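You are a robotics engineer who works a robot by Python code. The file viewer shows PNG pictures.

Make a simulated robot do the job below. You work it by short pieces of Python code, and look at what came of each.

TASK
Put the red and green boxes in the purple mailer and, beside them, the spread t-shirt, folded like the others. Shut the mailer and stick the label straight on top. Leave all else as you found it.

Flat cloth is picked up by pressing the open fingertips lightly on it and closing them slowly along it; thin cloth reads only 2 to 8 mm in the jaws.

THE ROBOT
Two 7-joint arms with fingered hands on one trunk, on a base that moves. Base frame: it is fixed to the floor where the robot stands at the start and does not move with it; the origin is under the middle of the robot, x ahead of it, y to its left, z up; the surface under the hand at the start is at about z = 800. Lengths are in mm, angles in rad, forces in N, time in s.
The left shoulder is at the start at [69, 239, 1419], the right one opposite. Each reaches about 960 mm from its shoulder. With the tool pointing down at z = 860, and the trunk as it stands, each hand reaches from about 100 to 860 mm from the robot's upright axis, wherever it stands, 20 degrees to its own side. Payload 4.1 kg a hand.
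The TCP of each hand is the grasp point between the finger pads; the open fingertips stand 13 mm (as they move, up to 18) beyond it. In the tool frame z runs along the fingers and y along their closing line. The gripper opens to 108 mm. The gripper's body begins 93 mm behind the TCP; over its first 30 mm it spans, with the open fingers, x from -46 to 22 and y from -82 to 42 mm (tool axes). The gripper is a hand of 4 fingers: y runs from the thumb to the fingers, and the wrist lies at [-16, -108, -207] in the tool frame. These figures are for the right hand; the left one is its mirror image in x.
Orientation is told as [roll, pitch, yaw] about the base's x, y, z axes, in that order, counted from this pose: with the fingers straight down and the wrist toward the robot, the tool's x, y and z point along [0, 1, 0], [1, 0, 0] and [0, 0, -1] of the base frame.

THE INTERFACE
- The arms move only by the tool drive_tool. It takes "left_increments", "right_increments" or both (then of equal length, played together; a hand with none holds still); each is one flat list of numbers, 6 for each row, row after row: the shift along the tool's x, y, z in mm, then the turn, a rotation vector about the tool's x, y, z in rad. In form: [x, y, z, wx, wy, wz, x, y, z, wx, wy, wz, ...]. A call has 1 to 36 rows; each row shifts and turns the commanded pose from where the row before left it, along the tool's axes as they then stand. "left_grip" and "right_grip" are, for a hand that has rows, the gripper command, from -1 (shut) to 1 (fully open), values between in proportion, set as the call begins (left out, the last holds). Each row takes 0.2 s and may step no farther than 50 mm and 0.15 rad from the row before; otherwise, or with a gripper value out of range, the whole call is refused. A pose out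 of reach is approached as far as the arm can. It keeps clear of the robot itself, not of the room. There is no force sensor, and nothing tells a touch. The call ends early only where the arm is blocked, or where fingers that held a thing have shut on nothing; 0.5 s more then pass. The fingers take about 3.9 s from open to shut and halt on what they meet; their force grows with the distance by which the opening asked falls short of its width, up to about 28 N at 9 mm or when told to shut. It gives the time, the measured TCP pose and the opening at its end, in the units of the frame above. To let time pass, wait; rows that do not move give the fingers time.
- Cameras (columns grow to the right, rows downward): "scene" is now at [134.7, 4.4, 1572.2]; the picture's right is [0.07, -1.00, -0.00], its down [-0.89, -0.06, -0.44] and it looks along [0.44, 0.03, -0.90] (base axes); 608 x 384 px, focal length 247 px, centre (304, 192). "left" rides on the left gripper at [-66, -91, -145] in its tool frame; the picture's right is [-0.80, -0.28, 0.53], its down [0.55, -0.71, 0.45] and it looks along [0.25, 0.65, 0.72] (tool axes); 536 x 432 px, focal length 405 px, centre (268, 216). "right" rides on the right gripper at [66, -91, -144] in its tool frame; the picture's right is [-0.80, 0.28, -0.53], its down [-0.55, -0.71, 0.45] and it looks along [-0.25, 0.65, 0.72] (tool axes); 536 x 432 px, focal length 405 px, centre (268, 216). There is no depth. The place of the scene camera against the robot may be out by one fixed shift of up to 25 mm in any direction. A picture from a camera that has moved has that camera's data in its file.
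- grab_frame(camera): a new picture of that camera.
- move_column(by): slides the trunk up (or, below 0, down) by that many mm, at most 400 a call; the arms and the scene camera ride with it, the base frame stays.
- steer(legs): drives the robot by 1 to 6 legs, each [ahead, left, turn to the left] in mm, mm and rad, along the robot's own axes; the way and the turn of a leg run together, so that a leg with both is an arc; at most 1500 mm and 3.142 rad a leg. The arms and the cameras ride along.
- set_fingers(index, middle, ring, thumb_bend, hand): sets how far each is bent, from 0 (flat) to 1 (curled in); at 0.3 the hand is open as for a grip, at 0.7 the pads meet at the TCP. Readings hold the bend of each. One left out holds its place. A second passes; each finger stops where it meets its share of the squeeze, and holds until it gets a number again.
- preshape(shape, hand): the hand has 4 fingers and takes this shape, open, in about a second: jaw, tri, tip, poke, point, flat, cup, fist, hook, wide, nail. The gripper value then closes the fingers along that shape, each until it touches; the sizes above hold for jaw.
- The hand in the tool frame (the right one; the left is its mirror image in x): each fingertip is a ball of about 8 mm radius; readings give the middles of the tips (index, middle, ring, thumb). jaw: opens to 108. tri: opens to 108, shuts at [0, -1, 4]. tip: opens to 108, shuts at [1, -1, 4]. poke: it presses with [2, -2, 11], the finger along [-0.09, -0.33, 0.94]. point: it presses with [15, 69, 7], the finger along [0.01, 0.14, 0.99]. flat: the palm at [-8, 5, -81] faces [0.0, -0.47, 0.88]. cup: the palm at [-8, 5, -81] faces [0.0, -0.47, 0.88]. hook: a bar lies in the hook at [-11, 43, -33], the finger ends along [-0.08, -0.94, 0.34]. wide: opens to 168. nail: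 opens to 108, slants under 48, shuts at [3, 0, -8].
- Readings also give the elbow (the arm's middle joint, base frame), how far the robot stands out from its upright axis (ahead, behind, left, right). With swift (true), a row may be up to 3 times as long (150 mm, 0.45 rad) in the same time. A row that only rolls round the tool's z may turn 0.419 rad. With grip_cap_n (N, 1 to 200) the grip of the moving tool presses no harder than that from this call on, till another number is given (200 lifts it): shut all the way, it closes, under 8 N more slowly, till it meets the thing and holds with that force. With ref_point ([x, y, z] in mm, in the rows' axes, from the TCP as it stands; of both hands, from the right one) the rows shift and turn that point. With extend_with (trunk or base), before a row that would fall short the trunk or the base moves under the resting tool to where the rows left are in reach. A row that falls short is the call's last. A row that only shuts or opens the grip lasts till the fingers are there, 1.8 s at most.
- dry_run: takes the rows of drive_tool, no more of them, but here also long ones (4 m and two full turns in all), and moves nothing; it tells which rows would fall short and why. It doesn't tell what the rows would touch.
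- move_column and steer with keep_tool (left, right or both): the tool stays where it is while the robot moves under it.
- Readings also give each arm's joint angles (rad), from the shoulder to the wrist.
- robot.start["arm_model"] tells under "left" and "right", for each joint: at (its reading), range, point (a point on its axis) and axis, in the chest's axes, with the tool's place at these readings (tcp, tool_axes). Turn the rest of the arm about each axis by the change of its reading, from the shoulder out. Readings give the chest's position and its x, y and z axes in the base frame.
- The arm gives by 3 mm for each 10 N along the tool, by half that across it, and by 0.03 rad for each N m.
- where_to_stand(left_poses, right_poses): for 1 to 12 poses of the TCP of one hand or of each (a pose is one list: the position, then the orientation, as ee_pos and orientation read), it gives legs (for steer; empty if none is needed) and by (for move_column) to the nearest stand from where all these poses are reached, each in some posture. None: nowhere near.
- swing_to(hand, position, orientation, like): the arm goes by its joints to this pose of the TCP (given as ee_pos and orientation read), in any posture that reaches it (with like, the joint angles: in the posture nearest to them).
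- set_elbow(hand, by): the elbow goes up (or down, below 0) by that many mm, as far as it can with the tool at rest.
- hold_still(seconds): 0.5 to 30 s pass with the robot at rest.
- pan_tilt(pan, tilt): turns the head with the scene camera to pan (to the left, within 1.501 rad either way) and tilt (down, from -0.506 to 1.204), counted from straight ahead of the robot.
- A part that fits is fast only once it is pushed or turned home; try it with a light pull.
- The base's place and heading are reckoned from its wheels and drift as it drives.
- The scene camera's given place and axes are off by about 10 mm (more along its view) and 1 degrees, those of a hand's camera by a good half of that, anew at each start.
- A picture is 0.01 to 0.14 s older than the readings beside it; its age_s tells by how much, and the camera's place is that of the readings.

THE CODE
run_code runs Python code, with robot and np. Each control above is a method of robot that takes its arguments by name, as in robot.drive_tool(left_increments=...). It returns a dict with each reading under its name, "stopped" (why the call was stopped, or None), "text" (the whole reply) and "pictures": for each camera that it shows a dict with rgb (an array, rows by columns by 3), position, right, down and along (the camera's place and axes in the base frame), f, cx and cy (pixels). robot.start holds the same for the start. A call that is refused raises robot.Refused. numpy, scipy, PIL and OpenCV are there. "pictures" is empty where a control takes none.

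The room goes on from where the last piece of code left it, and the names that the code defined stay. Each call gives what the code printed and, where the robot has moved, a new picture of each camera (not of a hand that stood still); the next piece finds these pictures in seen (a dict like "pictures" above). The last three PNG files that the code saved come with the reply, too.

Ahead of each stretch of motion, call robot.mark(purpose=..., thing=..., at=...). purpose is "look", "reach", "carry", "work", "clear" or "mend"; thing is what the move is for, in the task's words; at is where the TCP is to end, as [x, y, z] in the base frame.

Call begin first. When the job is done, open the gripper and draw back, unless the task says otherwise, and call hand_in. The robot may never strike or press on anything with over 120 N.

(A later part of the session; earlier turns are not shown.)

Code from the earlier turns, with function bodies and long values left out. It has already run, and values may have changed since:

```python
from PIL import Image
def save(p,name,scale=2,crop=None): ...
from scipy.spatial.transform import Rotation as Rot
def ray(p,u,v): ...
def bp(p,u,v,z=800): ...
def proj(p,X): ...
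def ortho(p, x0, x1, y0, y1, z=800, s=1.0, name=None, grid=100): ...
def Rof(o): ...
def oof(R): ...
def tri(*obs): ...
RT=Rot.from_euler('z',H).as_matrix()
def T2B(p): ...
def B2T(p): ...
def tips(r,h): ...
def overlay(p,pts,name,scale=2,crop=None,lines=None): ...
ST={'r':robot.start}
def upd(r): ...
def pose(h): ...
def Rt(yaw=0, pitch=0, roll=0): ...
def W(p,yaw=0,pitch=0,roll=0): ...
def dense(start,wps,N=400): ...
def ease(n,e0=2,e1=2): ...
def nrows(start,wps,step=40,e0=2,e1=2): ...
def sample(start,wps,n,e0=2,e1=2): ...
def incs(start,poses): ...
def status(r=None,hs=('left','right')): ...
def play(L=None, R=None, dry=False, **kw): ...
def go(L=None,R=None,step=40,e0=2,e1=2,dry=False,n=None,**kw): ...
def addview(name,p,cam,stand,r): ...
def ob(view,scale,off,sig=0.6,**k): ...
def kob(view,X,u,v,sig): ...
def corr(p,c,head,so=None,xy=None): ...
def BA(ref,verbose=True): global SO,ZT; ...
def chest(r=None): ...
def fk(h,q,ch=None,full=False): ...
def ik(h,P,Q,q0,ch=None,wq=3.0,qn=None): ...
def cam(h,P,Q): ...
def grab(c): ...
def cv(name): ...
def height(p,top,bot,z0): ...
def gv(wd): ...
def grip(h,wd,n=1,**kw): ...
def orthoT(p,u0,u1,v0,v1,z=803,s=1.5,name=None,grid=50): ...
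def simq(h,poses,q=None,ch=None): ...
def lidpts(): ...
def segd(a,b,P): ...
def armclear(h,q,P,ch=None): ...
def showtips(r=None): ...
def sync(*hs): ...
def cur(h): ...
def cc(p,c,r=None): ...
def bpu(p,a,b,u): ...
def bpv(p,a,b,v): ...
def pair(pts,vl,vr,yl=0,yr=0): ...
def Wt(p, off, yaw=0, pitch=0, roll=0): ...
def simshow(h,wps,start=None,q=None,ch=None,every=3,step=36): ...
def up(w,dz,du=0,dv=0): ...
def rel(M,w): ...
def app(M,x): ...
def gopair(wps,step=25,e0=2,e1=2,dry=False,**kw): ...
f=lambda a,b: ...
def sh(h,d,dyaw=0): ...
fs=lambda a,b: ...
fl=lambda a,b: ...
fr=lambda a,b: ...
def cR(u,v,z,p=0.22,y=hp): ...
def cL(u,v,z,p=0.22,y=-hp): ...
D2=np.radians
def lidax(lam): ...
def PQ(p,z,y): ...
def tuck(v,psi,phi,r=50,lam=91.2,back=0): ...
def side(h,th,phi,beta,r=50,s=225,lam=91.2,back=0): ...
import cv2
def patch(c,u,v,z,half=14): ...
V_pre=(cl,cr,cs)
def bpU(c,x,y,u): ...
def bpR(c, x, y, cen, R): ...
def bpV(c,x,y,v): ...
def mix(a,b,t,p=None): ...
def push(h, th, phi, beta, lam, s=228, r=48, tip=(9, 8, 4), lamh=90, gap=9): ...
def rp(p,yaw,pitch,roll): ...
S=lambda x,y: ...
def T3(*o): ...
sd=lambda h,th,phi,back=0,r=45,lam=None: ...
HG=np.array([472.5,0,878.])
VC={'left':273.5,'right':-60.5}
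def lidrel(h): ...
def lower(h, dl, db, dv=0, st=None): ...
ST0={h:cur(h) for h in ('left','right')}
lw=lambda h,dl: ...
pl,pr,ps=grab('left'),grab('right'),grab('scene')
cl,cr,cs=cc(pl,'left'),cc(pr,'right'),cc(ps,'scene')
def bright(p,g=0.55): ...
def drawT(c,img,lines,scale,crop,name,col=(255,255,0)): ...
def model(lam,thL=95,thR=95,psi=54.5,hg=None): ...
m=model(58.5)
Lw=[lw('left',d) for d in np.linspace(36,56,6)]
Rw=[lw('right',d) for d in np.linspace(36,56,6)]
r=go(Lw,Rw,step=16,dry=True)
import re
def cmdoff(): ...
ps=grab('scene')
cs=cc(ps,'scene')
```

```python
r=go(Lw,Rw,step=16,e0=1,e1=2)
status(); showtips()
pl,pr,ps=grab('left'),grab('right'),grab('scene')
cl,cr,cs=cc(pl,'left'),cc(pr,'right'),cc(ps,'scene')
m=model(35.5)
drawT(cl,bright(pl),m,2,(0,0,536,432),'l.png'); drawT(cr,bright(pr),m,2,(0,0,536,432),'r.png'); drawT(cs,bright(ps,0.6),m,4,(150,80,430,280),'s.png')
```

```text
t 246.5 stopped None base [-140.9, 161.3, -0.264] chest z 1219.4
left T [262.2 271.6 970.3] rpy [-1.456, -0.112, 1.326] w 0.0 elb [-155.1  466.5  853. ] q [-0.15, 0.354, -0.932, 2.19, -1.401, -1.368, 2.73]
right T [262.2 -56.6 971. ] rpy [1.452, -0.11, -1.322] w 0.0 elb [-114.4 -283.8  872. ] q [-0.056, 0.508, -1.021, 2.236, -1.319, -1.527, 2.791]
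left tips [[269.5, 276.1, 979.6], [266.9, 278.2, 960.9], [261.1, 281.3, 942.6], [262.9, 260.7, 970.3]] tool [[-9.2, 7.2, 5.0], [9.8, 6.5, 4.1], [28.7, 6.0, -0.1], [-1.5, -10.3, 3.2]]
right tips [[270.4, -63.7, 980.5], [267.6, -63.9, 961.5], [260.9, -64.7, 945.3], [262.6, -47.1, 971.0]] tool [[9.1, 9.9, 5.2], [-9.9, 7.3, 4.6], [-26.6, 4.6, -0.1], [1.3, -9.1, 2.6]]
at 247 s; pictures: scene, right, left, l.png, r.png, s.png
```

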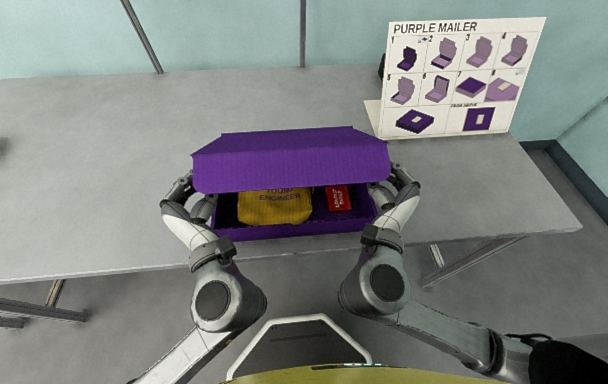

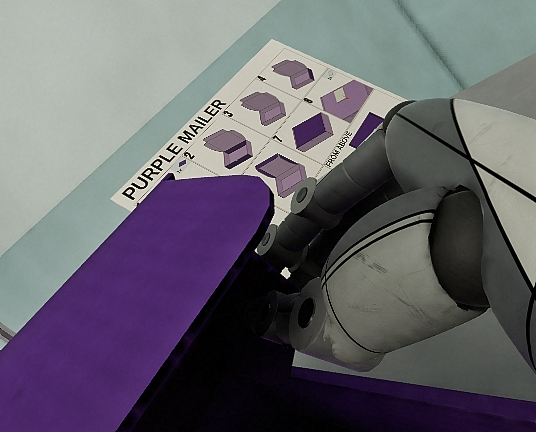

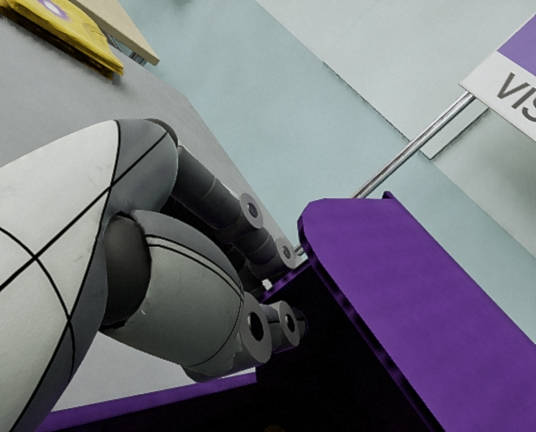

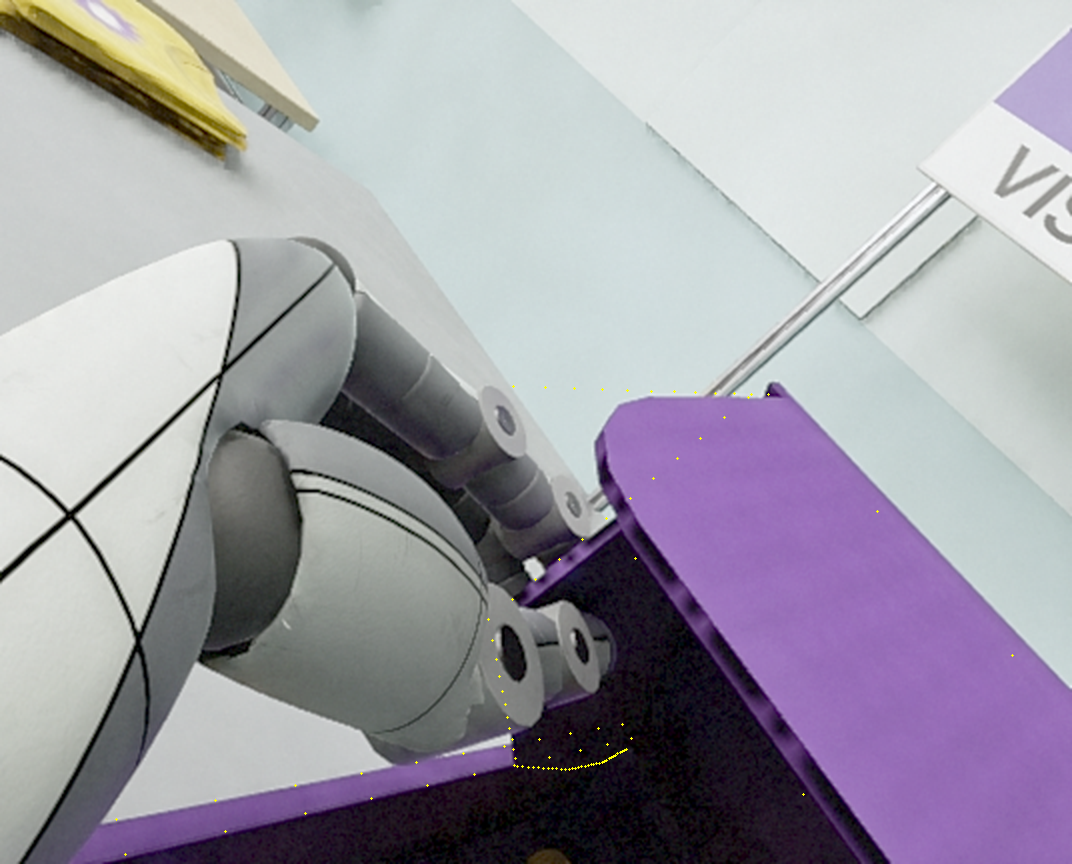

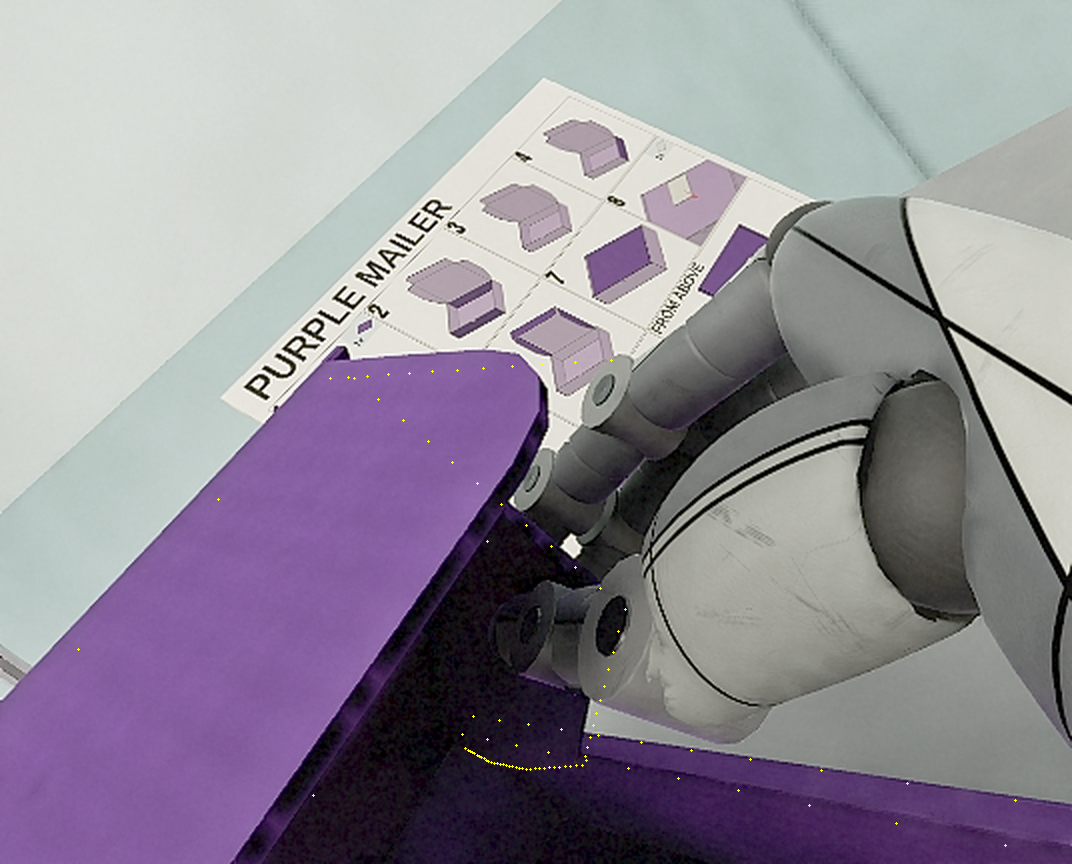

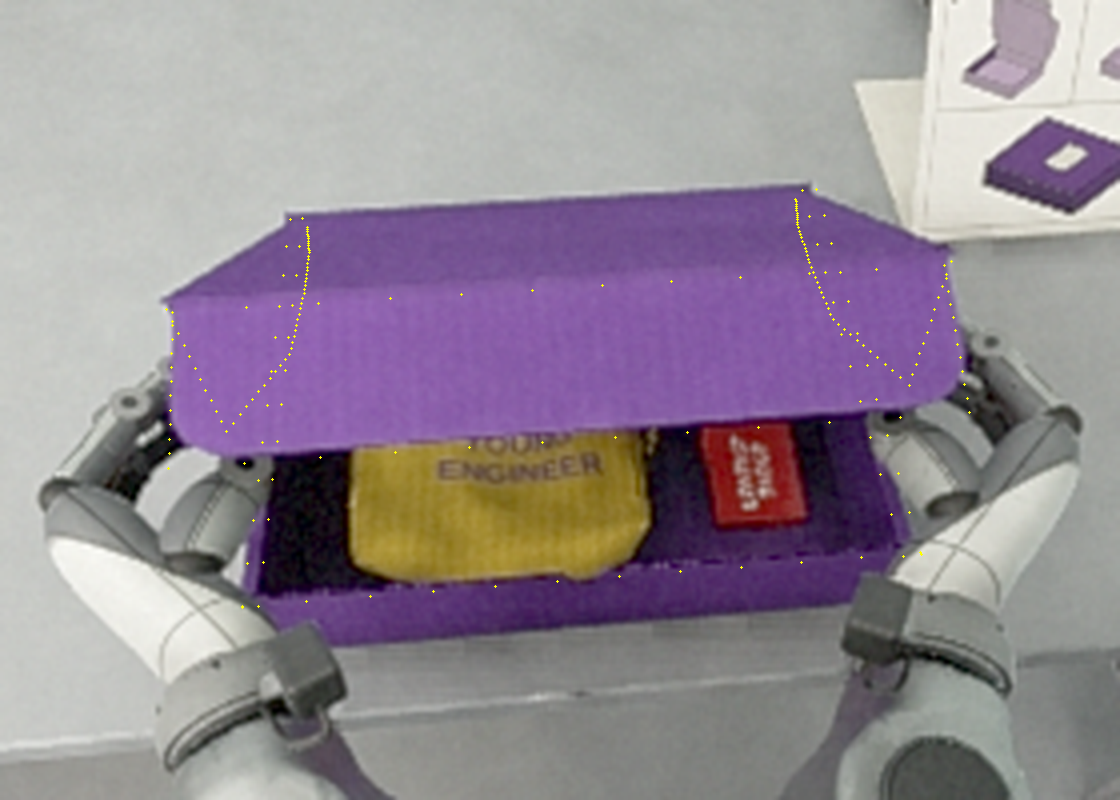

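```python
DL=55
l61={h:lower(h,61,36.3,(2.5 if h=='right' else 0),ST0[h]) for h in ('left','right')}
def lidpt(lam,s,v,off=0):
    e,f=lidax(lam); return HG+[0,v,0]+s*e-off*f
def tuckpt(lam,psi,r,v,off=0):
    e,f=lidax(lam); a=D2(psi); return HG+[0,v,0]+277*e+r*(e*np.cos(a)+f*np.sin(a))-off*(-e*np.sin(a)+f*np.cos(a))
TH=np.array([0,-15.5,3.])   # thumb tip at opening 14
topL=lambda lam,off=10,s=165,v=185,yaw=-0.75,pitch=-0.12:Wt(lidpt(lam,s,v,off),TH,yaw,pitch)
a=l61['left']; b=topL(31.5,22)
back=lambda p,d,dv=0,dz=0:(p[0]-p[1][:,2]*d+T2B([0,dv,dz]),p[1])
Lw=[a,back(a,48),mix(a,b,0.12,[203,330,965]),mix(a,b,0.38,[240,372,1030]),mix(a,b,0.7,[305,320,1062]),mix(a,b,0.93,[345,215,1030]),b]
qL=simshow('left',Lw,every=2)
simshow('left',[topL(25),topL(12),topL(0)],start=b,q=qL)
MF=np.array([0,14.5,4.])
pushR=lambda lam,psi,off=10,r=42,v=25,yaw=0.55,pitch=-1.0,roll=0.0:Wt(tuckpt(lam,psi,r,v,off),MF,yaw,pitch,roll)
a=l61['right']; b=pushR(18,55,25)
Rw=[a,back(a,48),mix(a,b,0.15,[200,-115,962]),mix(a,b,0.5,[160,-125,990]),mix(a,b,0.85,[140,-30,985]),b,pushR(18,80),pushR(17,102),pushR(10,102)]
simshow('right',Rw,every=2)
```

```text
l [259.9 269.3 953.9] e 0.0 q [-0.15, 0.38, -0.94, 2.13, -1.43, -1.35, 2.82] elb [-158.4  474.3  855.9] wr [ 31.8 217.1 943.9]
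l [209.4 282.7 953.6] e 0.0 q [-0.26, 0.46, -0.99, 2.19, -1.53, -1.37, 2.89] elb [-200.8  501.6  873.1] wr [-18.8 232.2 939.4]
l [202.9 328.  963.9] e 0.0 q [-0.29, 0.75, -0.94, 2.33, -1.43, -1.26, 2.85] elb [-205.1  596.7  931.3] wr [-30.8 315.4 956. ]
l [212.  350.4 987.6] e 0.0 q [-0.27, 0.99, -0.89, 2.44, -1.29, -1.16, 2.76] elb [-183.9  663.7  996.2] wr [-20.8 374.6 992.6]
l [ 220.8  360.1 1003.7] e 3.9 q [-0.45, 0.88, -0.56, 2.46, -1.17, -0.81, 2.57] elb [-244.4  634.7  984. ] wr [  -8.4  402.6 1012.7]
l [ 230.5  367.6 1018.8] e 13.0 q [-0.39, 1.08, -0.56, 2.46, -1.12, -0.81, 2.64] elb [-206.5  685.  1037.6] wr [   8.3  431.6 1028. ]
l [ 239.8  371.9 1029.8] e 16.5 q [-0.32, 1.29, -0.58, 2.46, -1.07, -0.81, 2.72] elb [-167.8  720.8 1102.4] wr [  25.4  455.7 1048.4]
l [ 249.3  371.9 1037.5] e 16.7 q [-0.23, 1.46, -0.61, 2.46, -1.02, -0.78, 2.77] elb [-135.4  737.4 1159.6] wr [  43.3  471.4 1070.6]
l [ 260.6  367.2 1045. ] e 16.1 q [-0.1, 1.59, -0.68, 2.46, -0.96, -0.73, 2.78] elb [-106.9  742.4 1205.7] wr [  63.8  479.4 1093.8]
l [ 272.7  358.9 1051.6] e 15.5 q [0.13, 1.68, -0.85, 2.46, -0.88, -0.67, 2.74] elb [ -80.5  740.9 1241.1] wr [  86.1  480.8 1116.3]
l [ 284.7  347.7 1057. ] e 5.7 q [1.71, 1.68, -2.52, 2.46, -0.97, -0.8, 2.91] elb [  -2.3  711.5 1341.7] wr [ 104.7  467.4 1142.3]
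l [ 295.7  334.6 1060.6] e 2.2 q [1.8, 1.65, -2.52, 2.46, -0.84, -0.7, 2.79] elb [   9.6  704.9 1352.9] wr [ 124.9  456.8 1162.5]
l [ 313.6  302.1 1060. ] e 0.0 q [1.93, 1.52, -2.52, 2.44, -0.6, -0.58, 2.56] elb [  52.7  679.3 1380.2] wr [ 166.3  427.2 1192.2]
l [ 333.8  250.4 1045.3] e 0.0 q [2.03, 1.26, -2.52, 2.37, -0.4, -0.52, 2.44] elb [ 124.8  615.8 1417.6] wr [ 213.1  371.3 1205.5]
l [ 349.1  198.9 1017.1] e 0.0 q [2.08, 0.99, -2.51, 2.25, -0.27, -0.44, 2.41] elb [ 183.   531.9 1441.6] wr [ 253.3  308.  1200.8]
l [354.3 174.8 987.8] e 0.0 q [2.06, 0.86, -2.5, 2.18, -0.24, -0.43, 2.4] elb [ 211.   489.5 1434.5] wr [ 268.7  276.7 1180.4]
l [347.8 174.8 978.3] e 0.0 q [2.04, 0.85, -2.5, 2.2, -0.25, -0.46, 2.4] elb [ 215.3  488.8 1427.8] wr [ 262.2  276.7 1171. ]
l [319.7 174.8 904.3] e 0.0 q [1.85, 0.77, -2.5, 2.2, -0.34, -0.65, 2.4] elb [ 248.   480.5 1363.6] wr [ 234.1  276.7 1097. ]
l [318.5 174.8 892.8] e 0.0 q [1.82, 0.76, -2.5, 2.18, -0.35, -0.66, 2.4] elb [ 252.1  479.3 1352.6] wr [ 232.9  276.7 1085.5]
r [260.3 -52.6 955.4] e 0.0 q [-0.06, 0.52, -1.03, 2.17, -1.35, -1.51, 2.87] elb [-118.7 -286.7  873.8] wr [ 32.3  -0.1 946.9]
r [208.7 -65.3 955.5] e 0.0 q [-0.16, 0.59, -1.09, 2.23, -1.46, -1.53, 2.93] elb [-159.9 -310.4  889.4] wr [-19.5 -14.2 941.8]
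r [ 199.5 -115.1  962.2] e 1.4 q [-0.41, 0.71, -0.78, 2.27, -1.56, -1.16, 2.95] elb [-242.6 -348.1  937.9] wr [-31.8 -91.8 936.4]
r [ 177.8 -120.9  975.8] e 0.0 q [-0.44, 0.9, -0.78, 2.31, -1.64, -1.14, 2.94] elb [-240.6 -399.8  987.8] wr [ -53.7 -129.5  941.6]
r [ 161.7 -124.8  988.6] e 0.0 q [-0.48, 1.07, -0.75, 2.34, -1.72, -1.1, 2.9] elb [-232.6 -439.1 1040.1] wr [ -66.4 -165.   954. ]
r [ 157.2 -113.4  989.7] e 0.0 q [-0.46, 1.17, -0.74, 2.35, -1.77, -1.03, 2.81] elb [-216.1 -458.9 1069. ] wr [ -64.3 -184.   961.4]
r [147.  -67.3 987.8] e 0.0 q [-0.42, 1.13, -0.79, 2.4, -1.8, -0.88, 2.56] elb [-209.6 -453.2 1053.2] wr [ -65.1 -165.4  972.3]
r [139.4 -17.6 981.2] e 0.0 q [-0.37, 1.04, -0.84, 2.44, -1.74, -0.69, 2.22] elb [-205.5 -435.5 1020.1] wr [ -61.  -138.8  984.1]
r [159.   19.7 936.4] e 0.0 q [-0.27, 0.93, -0.89, 2.34, -1.68, -0.54, 2.0] elb [-183.  -410.1  977.5] wr [ -31.  -115.7  957.2]
r [183.7  19.1 887.1] e 0.0 q [-0.18, 0.91, -0.92, 2.18, -1.79, -0.58, 2.2] elb [-153.7 -407.5  968.3] wr [  -6.3 -116.2  907.8]
r [181.6  19.1 873.7] e 0.0 q [-0.17, 0.91, -0.94, 2.14, -1.84, -0.6, 2.24] elb [-151.2 -407.   967.4] wr [  -8.3 -116.2  894.4]
at 247 s; pictures: none, as the robot has not moved
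```

```python
c0,C0=chest()
aL,aR=l61['left'],l61['right']; bL=topL(31.5,22); bR=pushR(18,55,28)
Lw1=[back(aL,30),back(aL,50,8),mix(aL,bL,0.12,[200,330,962])]
Rw1=[back(aR,30),back(aR,50,-8),mix(aR,bR,0.25,[196,-118,962])]
qL=simshow('left',[aL]+Lw1,every=9); qR=simshow('right',[aR]+Rw1,every=9)
for dz,keepR in ((200,False),(140,False)):
    ch=(c0+[0,0,dz],C0); print('--',dz)
    Lw2=[mix(aL,bL,0.5,[255,330,1120]),mix(aL,bL,0.85,[335,230,1060]),bL]
    Rw2=[mix(aR,bR,0.65,[150,-70,1070]),bR]
    q=simshow('left',Lw2+[topL(18),topL(0)],start=up(Lw1[-1],dz),q=qL,ch=ch,every=4)
    q=simshow('right',Rw2+[pushR(18,80),pushR(17,102),pushR(10,102)],start=up(Rw1[-1],dz),q=qR,ch=ch,every=4)
```

```text
l [260.7 269.3 955.3] e 0.0 q [-0.15, 0.37, -0.94, 2.14, -1.43, -1.35, 2.81] elb [-157.7  473.3  855.5] wr [ 32.6 217.1 946.2]
l [200. 330. 962.] e 0.0 q [-0.3, 0.77, -0.94, 2.33, -1.43, -1.25, 2.86] elb [-207.1  602.8  937.1] wr [-33.9 320.4 954.9]
r [260.9 -52.5 956.2] e 0.0 q [-0.06, 0.52, -1.03, 2.18, -1.34, -1.51, 2.86] elb [-118.1 -286.2  873.6] wr [ 32.8  -0.  948.3]
r [ 196. -118.  962.] e 0.2 q [-0.27, 0.92, -0.96, 2.26, -1.55, -1.32, 2.95] elb [-185.4 -408.2  975.9] wr [ -35.9 -115.5  929.6]
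-- 200
l [ 202.3  330.6 1160.6] e 0.0 q [-0.29, 0.8, -0.94, 2.33, -1.42, -1.23, 2.85] elb [-203.4  610.7 1143. ] wr [ -31.8  327.  1155.2]
l [ 228.8  333.1 1141.7] e 0.0 q [-0.18, 1.06, -0.93, 2.33, -1.26, -1.01, 2.72] elb [-154.8  679.4 1212. ] wr [   3.2  391.  1165.7]
l [ 260.9  327.6 1115.5] e 0.0 q [0.03, 1.25, -0.99, 2.29, -1.04, -0.74, 2.49] elb [ -90.3  714.2 1276.4] wr [  65.3  433.8 1188.3]
l [ 313.   270.2 1084.7] e 0.0 q [0.55, 1.21, -1.35, 2.25, -0.52, -0.67, 1.94] elb [  36.   693.4 1298.4] wr [ 162.9  395.3 1213.8]
l [ 350.5  186.3 1016.9] e 0.0 q [1.0, 0.94, -1.72, 2.07, -0.05, -0.7, 1.53] elb [ 175.6  603.2 1318.4] wr [ 252.   297.1 1198.1]
l [319.9 174.8 904.5] e 0.0 q [0.87, 0.78, -1.77, 1.86, -0.16, -0.65, 1.49] elb [ 166.6  570.  1248.6] wr [ 234.2  276.8 1097.1]
l [318.5 174.8 892.8] e 0.0 q [0.84, 0.77, -1.77, 1.82, -0.18, -0.63, 1.49] elb [ 162.3  567.7 1239.8] wr [ 232.9  276.8 1085.4]
r [ 191.9 -116.7 1157.8] e 0.5 q [-0.25, 0.95, -0.99, 2.25, -1.57, -1.33, 2.95] elb [-179.7 -414.6 1182.2] wr [ -39.8 -119.2 1124.7]
r [ 157.8  -88.5 1099.9] e 0.0 q [-0.21, 1.04, -1.11, 2.1, -1.8, -1.26, 2.87] elb [-164.1 -434.4 1204.9] wr [ -66.6 -147.8 1068.5]
r [ 142.2  -19.2 1014.6] e 0.0 q [-0.12, 0.94, -1.2, 1.91, -1.97, -1.07, 2.62] elb [-139.8 -411.5 1171.1] wr [ -63.2 -131.5 1009.3]
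r [184.4  19.1 908.6] e 0.0 q [0.04, 0.79, -1.24, 1.6, -2.05, -0.93, 2.6] elb [ -86.2 -369.7 1129. ] wr [  -5.6 -116.2  929.3]
r [181.6  19.1 873.7] e 0.0 q [0.05, 0.73, -1.27, 1.47, -2.1, -0.98, 2.67] elb [ -82.2 -353.2 1116. ] wr [  -8.3 -116.2  894.4]
-- 140
l [ 202.3  330.6 1104.3] e 0.0 q [-0.29, 0.8, -0.94, 2.34, -1.42, -1.23, 2.83] elb [-203.1  610.7 1082.9] wr [ -31.8  327.  1099. ]
l [ 228.8  333.1 1118.3] e 0.0 q [-0.17, 1.09, -0.91, 2.44, -1.18, -1.04, 2.62] elb [-149.3  685.6 1161. ] wr [   3.2  391.  1142.3]
l [ 260.9  327.6 1119.2] e 0.0 q [0.07, 1.35, -0.96, 2.46, -0.85, -0.8, 2.38] elb [ -81.3  726.5 1254.1] wr [  65.3  433.8 1192. ]
l [ 313.   270.2 1087.9] e 0.0 q [0.62, 1.29, -1.3, 2.41, -0.32, -0.74, 1.83] elb [  39.8  702.8 1273.2] wr [ 162.9  395.3 1216.9]
l [ 350.5  186.3 1016.9] e 0.0 q [1.05, 1.0, -1.63, 2.21, 0.13, -0.78, 1.41] elb [ 174.3  615.  1285.4] wr [ 252.   297.1 1198.1]
l [319.9 174.8 904.5] e 0.0 q [0.91, 0.85, -1.71, 2.03, -0.01, -0.74, 1.36] elb [ 168.8  586.7 1214.6] wr [ 234.2  276.8 1097.1]
l [318.5 174.8 892.8] e 0.0 q [0.88, 0.84, -1.7, 2.01, -0.03, -0.73, 1.36] elb [ 165.2  584.9 1206. ] wr [ 232.9  276.8 1085.4]
r [ 191.9 -116.7 1101.8] e 0.0 q [-0.27, 0.94, -0.97, 2.26, -1.57, -1.31, 2.95] elb [-185.8 -412.9 1121.7] wr [ -39.9 -119.6 1068.4]
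r [ 157.8  -88.5 1083.8] e 0.0 q [-0.27, 1.07, -1.03, 2.23, -1.77, -1.2, 2.8] elb [-178.1 -441.6 1159.6] wr [ -66.6 -147.8 1052.4]
r [ 142.2  -19.2 1020.9] e 0.0 q [-0.18, 1.01, -1.11, 2.13, -1.9, -0.97, 2.5] elb [-156.8 -427.5 1133.7] wr [ -63.2 -131.5 1015.6]
r [184.4  19.1 908.6] e 0.0 q [-0.01, 0.86, -1.16, 1.81, -1.99, -0.83, 2.48] elb [-103.1 -391.4 1088.2] wr [  -5.6 -116.2  929.3]
r [181.6  19.1 873.7] e 0.0 q [0.0, 0.82, -1.2, 1.69, -2.05, -0.88, 2.55] elb [ -98.5 -379.3 1076.8] wr [  -8.3 -116.2  894.4]
at 247 s; pictures: none, as the robot has not moved
```

```python
r=go([aL],[aR],n=3,e0=1,e1=1)
r=grip(['left','right'],30,grip_cap_n=200)
status(); showtips()
pl,pr,ps=grab('left'),grab('right'),grab('scene')
cl,cr,cs=cc(pl,'left'),cc(pr,'right'),cc(ps,'scene')
m=model(31,88,88)
drawT(cl,bright(pl),m,2,(0,0,536,432),'l.png'); drawT(cr,bright(pr),m,2,(0,0,536,432),'r.png'); drawT(cs,bright(ps,0.6),m,4,(150,80,430,280),'s.png')
```

```text
t 249.3 stopped None base [-140.9, 161.3, -0.264] chest z 1219.4
left T [255.9 268.9 950.3] rpy [-1.499, -0.122, 1.324] w 29.9 elb [-162.8  475.8  858. ] q [-0.171, 0.382, -0.944, 2.119, -1.47, -1.353, 2.864]
right T [256.3 -53.6 951.2] rpy [1.492, -0.121, -1.322] w 29.9 elb [-124.5 -288.7  875. ] q [-0.08, 0.524, -1.033, 2.162, -1.384, -1.503, 2.908]
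left tips [[266.2, 289.6, 961.0], [264.8, 292.1, 942.8], [260.9, 294.5, 925.9], [252.6, 245.7, 947.2]] tool [[-8.2, 23.7, 4.3], [10.2, 23.6, 3.7], [27.4, 22.9, 0.5], [0.1, -23.5, 2.4]]
right tips [[266.4, -73.6, 963.1], [265.0, -76.0, 944.6], [260.0, -79.3, 926.8], [253.8, -30.9, 946.4]] tool [[9.5, 23.2, 4.1], [-9.2, 22.9, 3.7], [-27.5, 22.7, -0.6], [-1.8, -23.0, 3.3]]
at 249 s; pictures: scene, right, left, l.png, r.png, s.png
```

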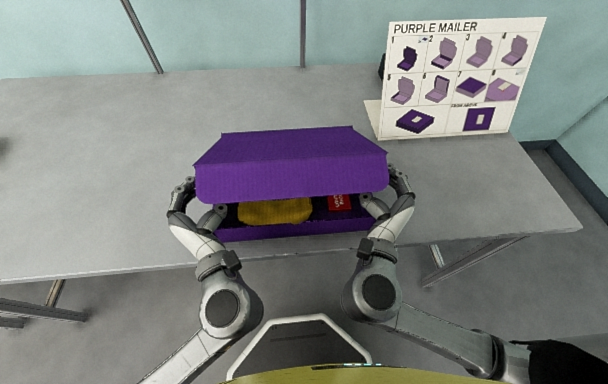

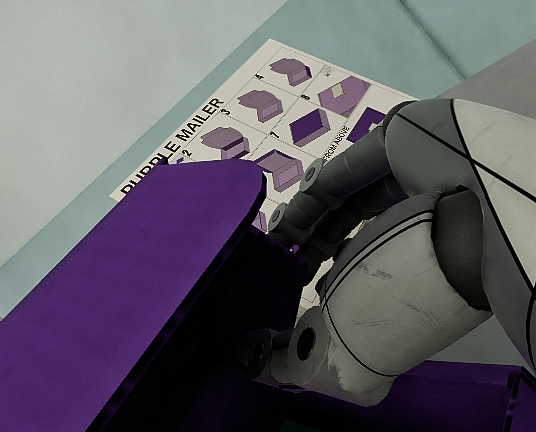

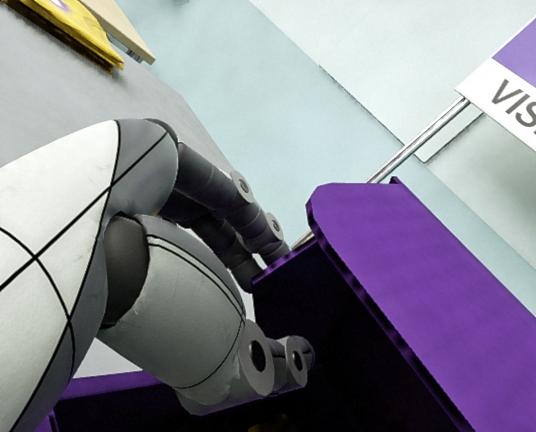

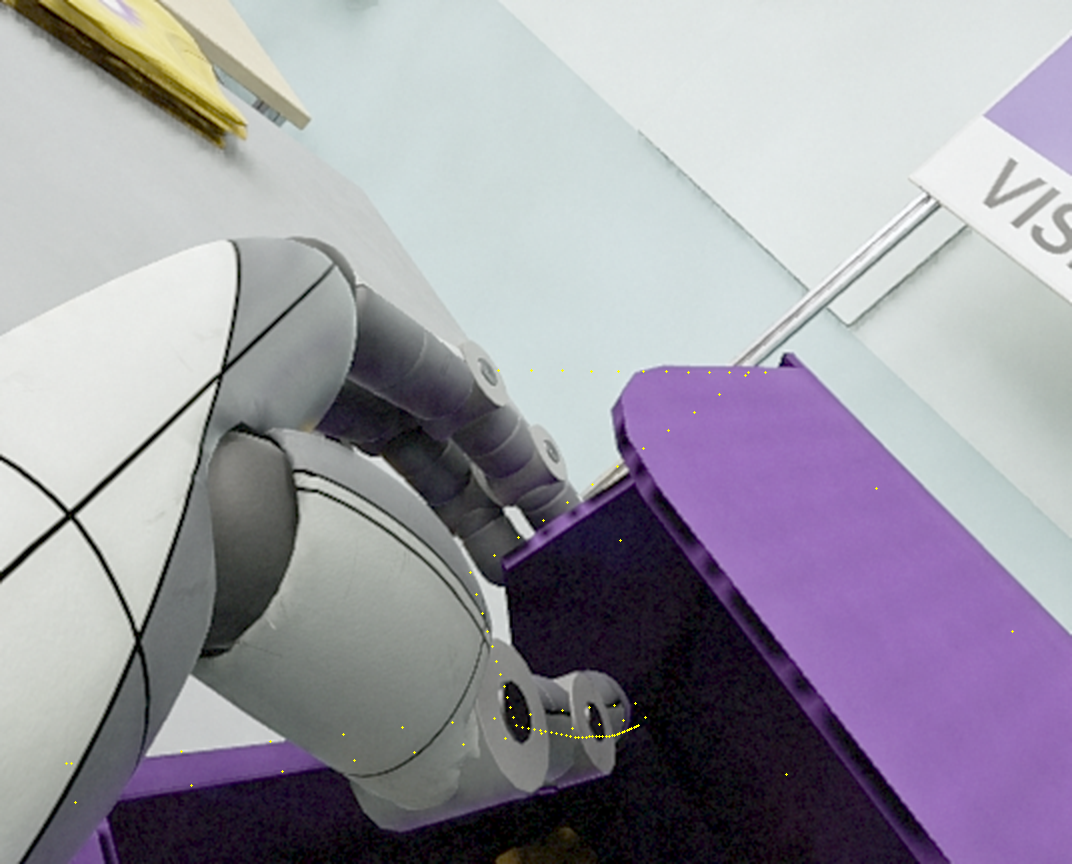

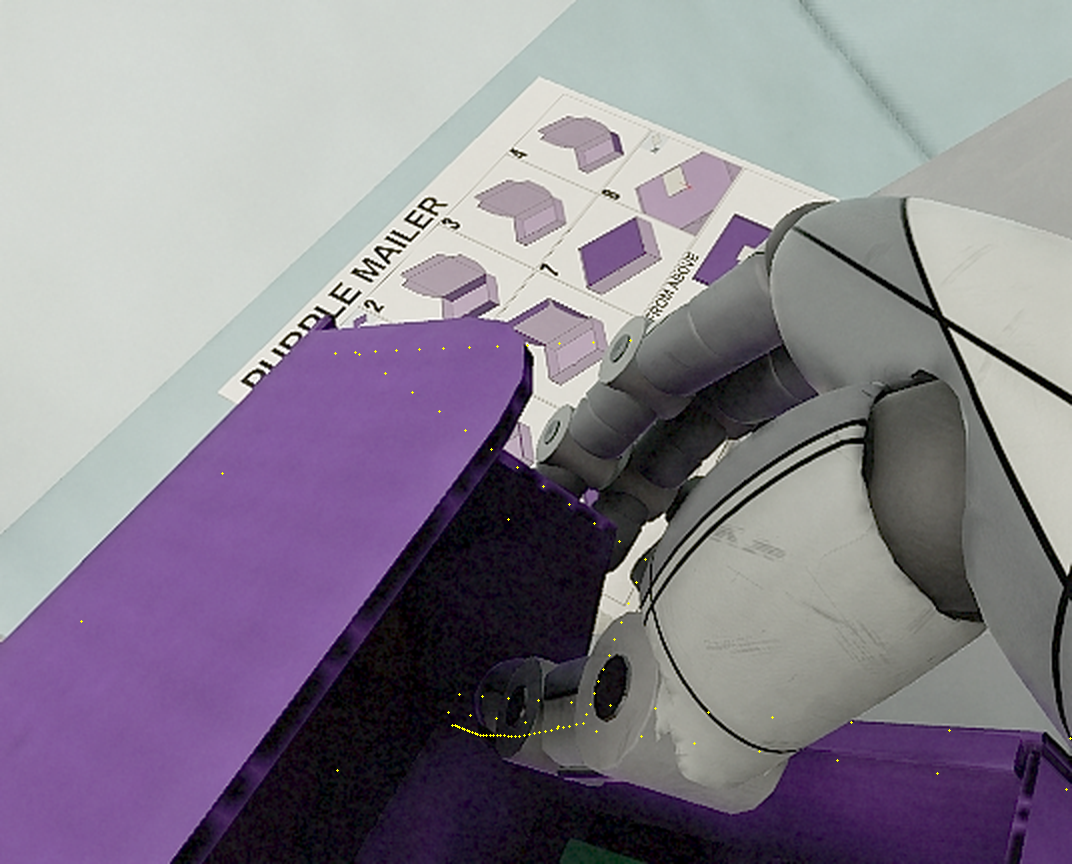

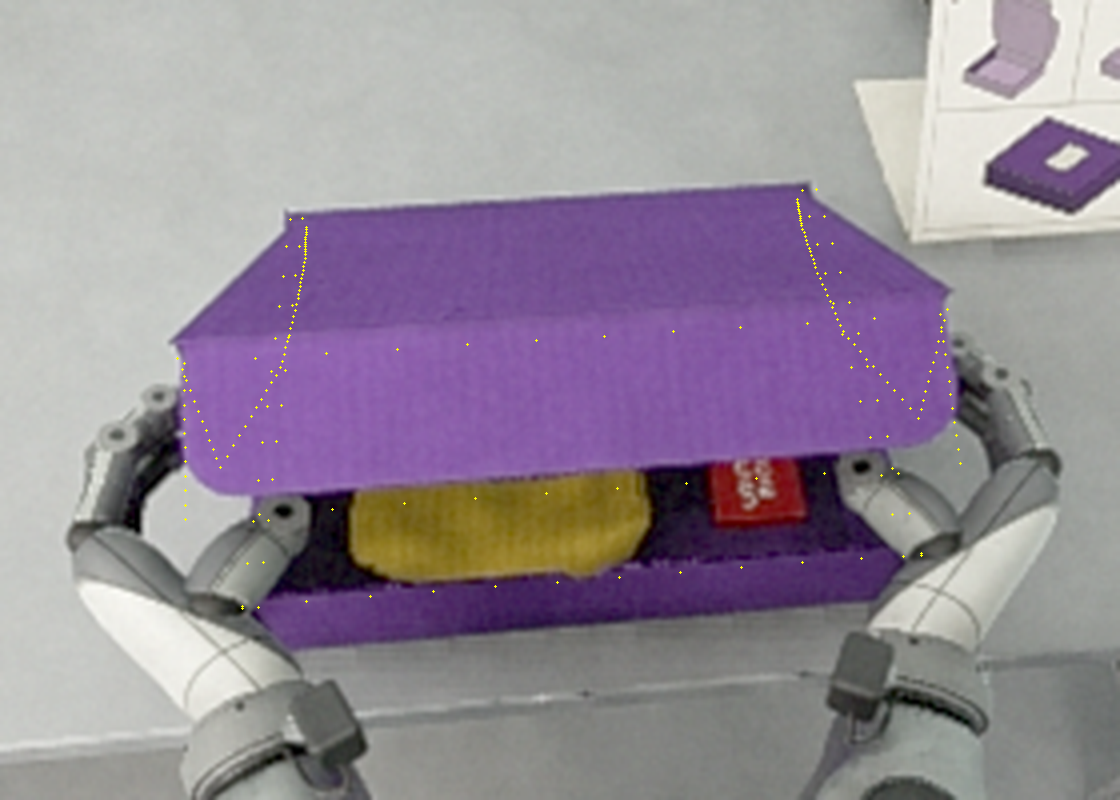

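```python
robot.mark(purpose='clear',thing='purple mailer: side flaps',at=Rw1[-1][0].tolist())
Rw1=[back(aR,30),back(aR,50,-8),mix(aR,bR,0.2,[200,-116,964])]
r=go(Lw1,Rw1,step=26,dry=True)
if 'every row is in reach' in r['text']:
    r=go(Lw1,Rw1,step=26,e0=1,e1=1); status(); showtips()
    r=upd(robot.move_column(by=200)); sync(); status()
ps=grab('scene'); cs=cc(ps,'scene'); drawT(cs,bright(ps,0.7),model(32,88,88),5,(190,130,400,290),'s.png')
```

```text
every row is in reach
left fingertips at the last pose, as now bent (base frame): [[298.0, 276.0, 975.0], [298.0, 282.0, 958.0], [296.0, 290.0, 942.0], [268.0, 246.0, 954.0]]
right fingertips at the last pose, as now bent (base frame): [[169.0, -183.0, 981.0], [167.0, -190.0, 964.0], [162.0, -198.0, 949.0], [161.0, -145.0, 954.0]]
t 251.8 stopped None base [-140.9, 161.3, -0.264] chest z 1219.1
left T [199.7 329.9 961.7] rpy [-1.377, -0.285, 1.124] w 29.9 elb [-208.9  601.1  937. ] q [-0.309, 0.766, -0.939, 2.328, -1.447, -1.25, 2.862]
right T [ 199.4 -117.   963.5] rpy [1.428, -0.408, -1.161] w 29.9 elb [-162.3 -407.   969. ] q [-0.202, 0.918, -1.052, 2.276, -1.513, -1.426, 2.964]
left tips [[213.9, 346.1, 975.3], [212.3, 352.4, 958.0], [208.2, 358.7, 942.2], [192.2, 308.7, 954.6]] tool [[-8.2, 23.7, 4.3], [10.2, 23.6, 3.7], [27.4, 22.9, 0.5], [0.1, -23.5, 2.4]]
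right tips [[211.5, -131.2, 980.8], [211.5, -138.9, 963.7], [207.9, -147.8, 947.6], [194.1, -97.3, 952.3]] tool [[9.5, 23.2, 4.1], [-9.2, 22.9, 3.7], [-27.5, 22.7, -0.6], [-1.8, -23.0, 3.3]]
t 254.7 stopped None base [-140.9, 161.3, -0.264] chest z 1419.5
left T [ 200.1  329.6 1161.6] rpy [-1.377, -0.286, 1.124] w 29.9 elb [-207.   601.6 1138. ] q [-0.302, 0.77, -0.946, 2.328, -1.447, -1.255, 2.861]
right T [ 199.4 -116.8 1163.1] rpy [1.428, -0.408, -1.161] w 29.9 elb [-158.9 -408.2 1169.9] q [-0.192, 0.922, -1.065, 2.274, -1.511, -1.438, 2.965]
at 255 s; pictures: scene, right, left, s.png
```

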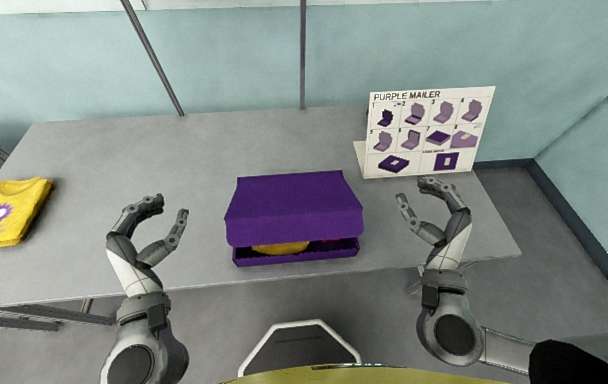

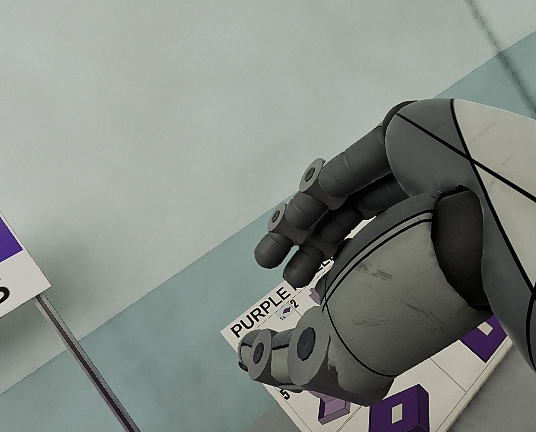

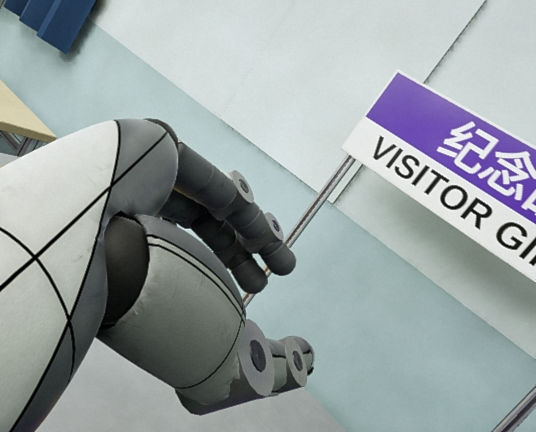

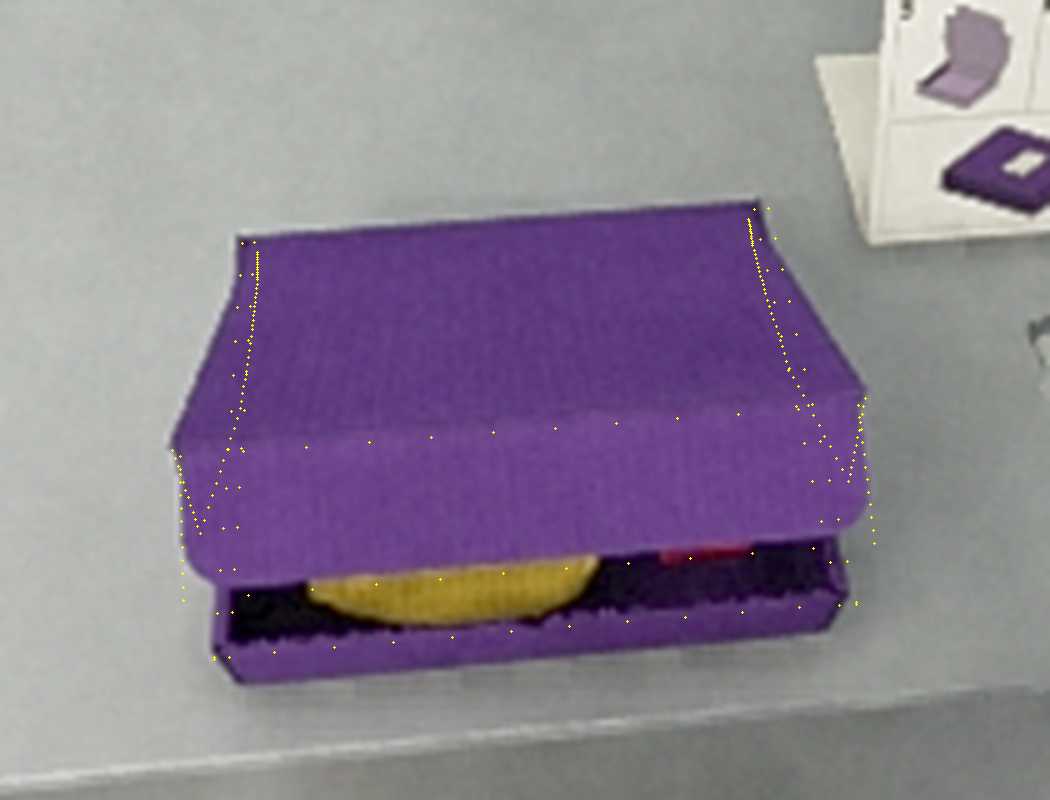

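```python
S5=lambda x,y:(190+x/5-.4,130+y/5-.4)
for nm,x,y,z in (('backL',238,236,877),('backR',760,200,877),('frontL rim',214,648,875),('frontR rim',848,594,875),('frontL bot',242,685,801),('frontR bot',828,629,801),('rim mid',420,628,875),('rim mid2',700,601,875)):
    print(nm,B2T(bp(cs,*S5(x,y),z)))
hg=np.array([478,878])
print('crease',bpR(cs,*S5(172,443),hg,279),bpR(cs,*S5(865,388),hg,279))
c=V_pre[2]
for nm,x,y,z in (('frontL rim',467,516,875),('frontR rim',719,495,875),('frontL bot',476,531,801),('frontR bot',712,510,801)):
    print('before',nm,B2T(bp(c,x/2-.25,y/2-.25,z)))
save(ps,'s.png',8,(215,165,375,275))
```

```text
backL [477.2 286.2 877. ]
backR [478.6 -70.2 877. ]
frontL rim [195.5 284.6 875. ]
frontR rim [195.4 -71.5 875. ]
frontL bot [196.7 284.9 801. ]
frontR bot [199.7 -74.7 801. ]
rim mid [196.9 171.2 875. ]
rim mid2 [198.7  13.1 875. ]
crease [array([ 243. ,  272. , 1028.4]), array([472.5, 400.8, 599.1])] [array([ 243.8,  -59. , 1029.6]), array([ 475.1, -202.9,  599. ])]
before frontL rim [202.2 283.2 875. ]
before frontR rim [201.7 -71.  875. ]
before frontL bot [203.4 286.5 801. ]
before frontR bot [204.2 -75.6 801. ]
at 255 s; pictures: s.png
```

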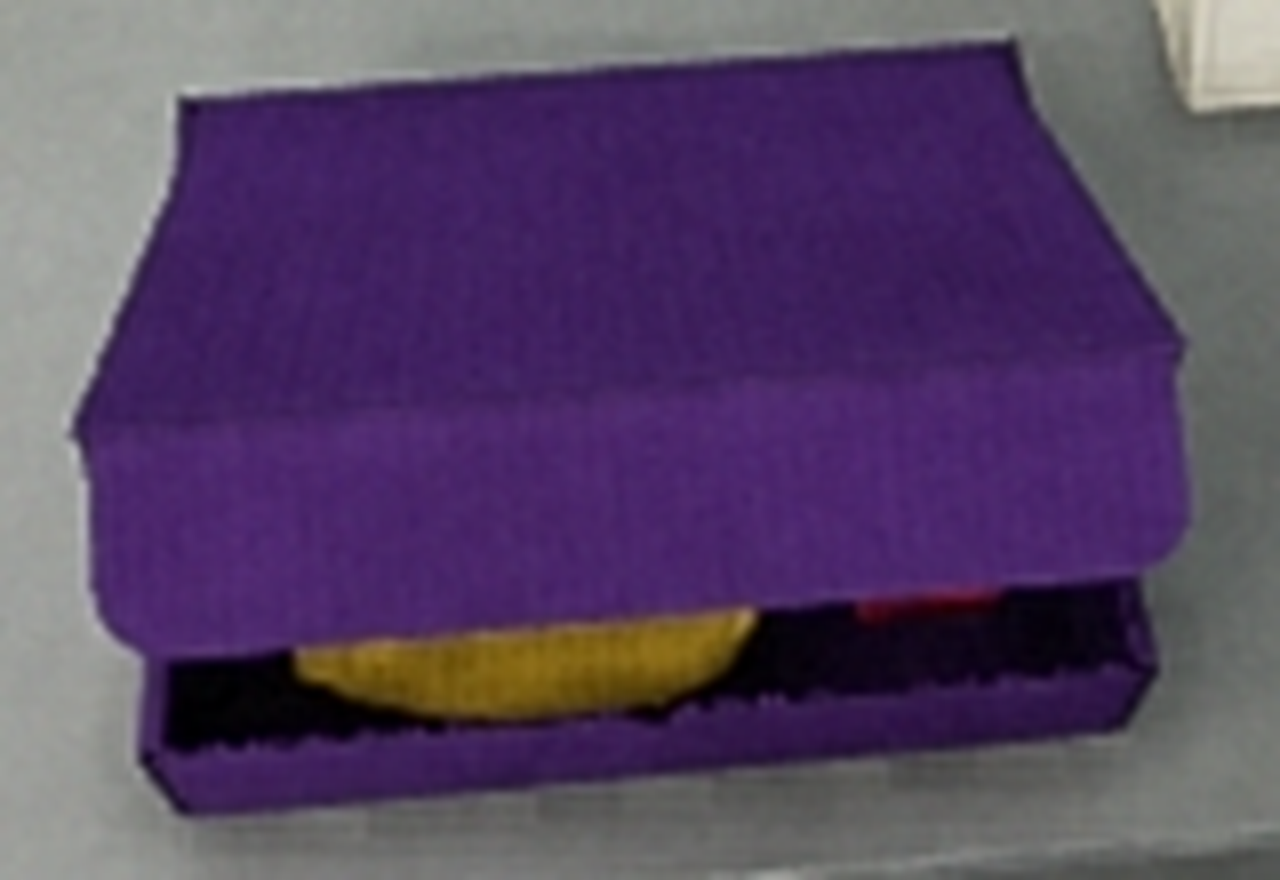

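```python
HG=np.array([478.,0,877.])
TH=np.array([0,-23.5,2.4]); MF=np.array([-3,23.,3.7])
topL=lambda lam,off=9.5,s=170,v=195,yaw=-0.8,pitch=0.0:Wt(lidpt(lam,s,v,off),TH,yaw,pitch)
pushR=lambda lam,psi,off=9.5,r=42,v=30,yaw=0.15,pitch=-1.15:Wt(tuckpt(lam,psi,r,v,off),MF,yaw,pitch)
bL=topL(32.5,28); bR=back(pushR(19,55,16),48)
aL,aR=cur('left'),cur('right')
L1=sample(aL,[mix(aL,bL,0.42,[255,312,1135]),mix(aL,bL,0.85,[345,225,1060]),bL],17,2,1)
L2=[topL(32.5,17),topL(32,9.5)]+[topL(l) for l in (29.5,26.5,23.5,21,19.5,19)]
R1=sample(aR,[mix(aR,bR,0.5,[130,-85,1085]),mix(aR,bR,0.9,[95,-5,990]),bR],len(L1)+len(L2),2,4)
print(B2T(bR[0]))
robot.mark(purpose='work',thing='purple mailer: press the lid down',at=L2[-1][0].tolist())
r=play(L1+L2,R1,dry=True)
if 'every row is in reach' in r['text']:
    r=play(L1+L2,R1); status(); showtips()
pl,pr,ps=grab('left'),grab('right'),grab('scene')
cl,cr,cs=cc(pl,'left'),cc(pr,'right'),cc(ps,'scene')
m=model(19,89,89)
drawT(cr,bright(pr),m,2,(0,0,536,432),'r.png'); drawT(cs,bright(ps,0.7),m,5,(190,150,400,310),'s.png')
```

```text
[116.3  24.5 955.6]
every row is in reach
left fingertips at the last pose, as now bent (base frame): [[376.0, 58.0, 940.0], [391.0, 67.0, 940.0], [407.0, 75.0, 944.0], [361.0, 103.0, 941.0]]
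right fingertips at the last pose, as now bent (base frame): [[132.0, 0.0, 976.0], [130.0, -19.0, 976.0], [124.0, -36.0, 977.0], [111.0, -8.0, 934.0]]
t 260.1 stopped None base [-140.9, 161.3, -0.264] chest z 1418.7
left T [337.  178.  944.6] rpy [0.005, 0.005, -0.803] w 29.5 elb [ 205.5  562.1 1304. ] q [1.047, 0.808, -1.817, 1.965, 0.185, -0.686, 1.297]
right T [116.4  24.4 955.9] rpy [-0.002, -1.148, 0.15] w 29.9 elb [-180.9 -313.6 1095. ] q [-0.211, 0.611, -1.236, 1.658, -2.032, -1.307, 2.246]
left tips [[347.6, 155.3, 940.1], [360.8, 168.2, 940.8], [372.6, 180.6, 944.1], [322.9, 194.1, 942.7]] tool [[-8.2, 23.7, 4.3], [10.2, 23.6, 3.7], [27.4, 22.9, 0.5], [1.0, -21.3, 2.0]]
right tips [[128.1, 35.8, 975.4], [130.4, 17.2, 975.3], [129.1, -1.5, 976.9], [109.5, 22.4, 933.3]] tool [[9.5, 23.2, 4.1], [-9.2, 22.9, 3.7], [-27.5, 22.7, -0.6], [-1.0, -23.5, 2.8]]
at 260 s; pictures: scene, right, left, r.png, s.png
```

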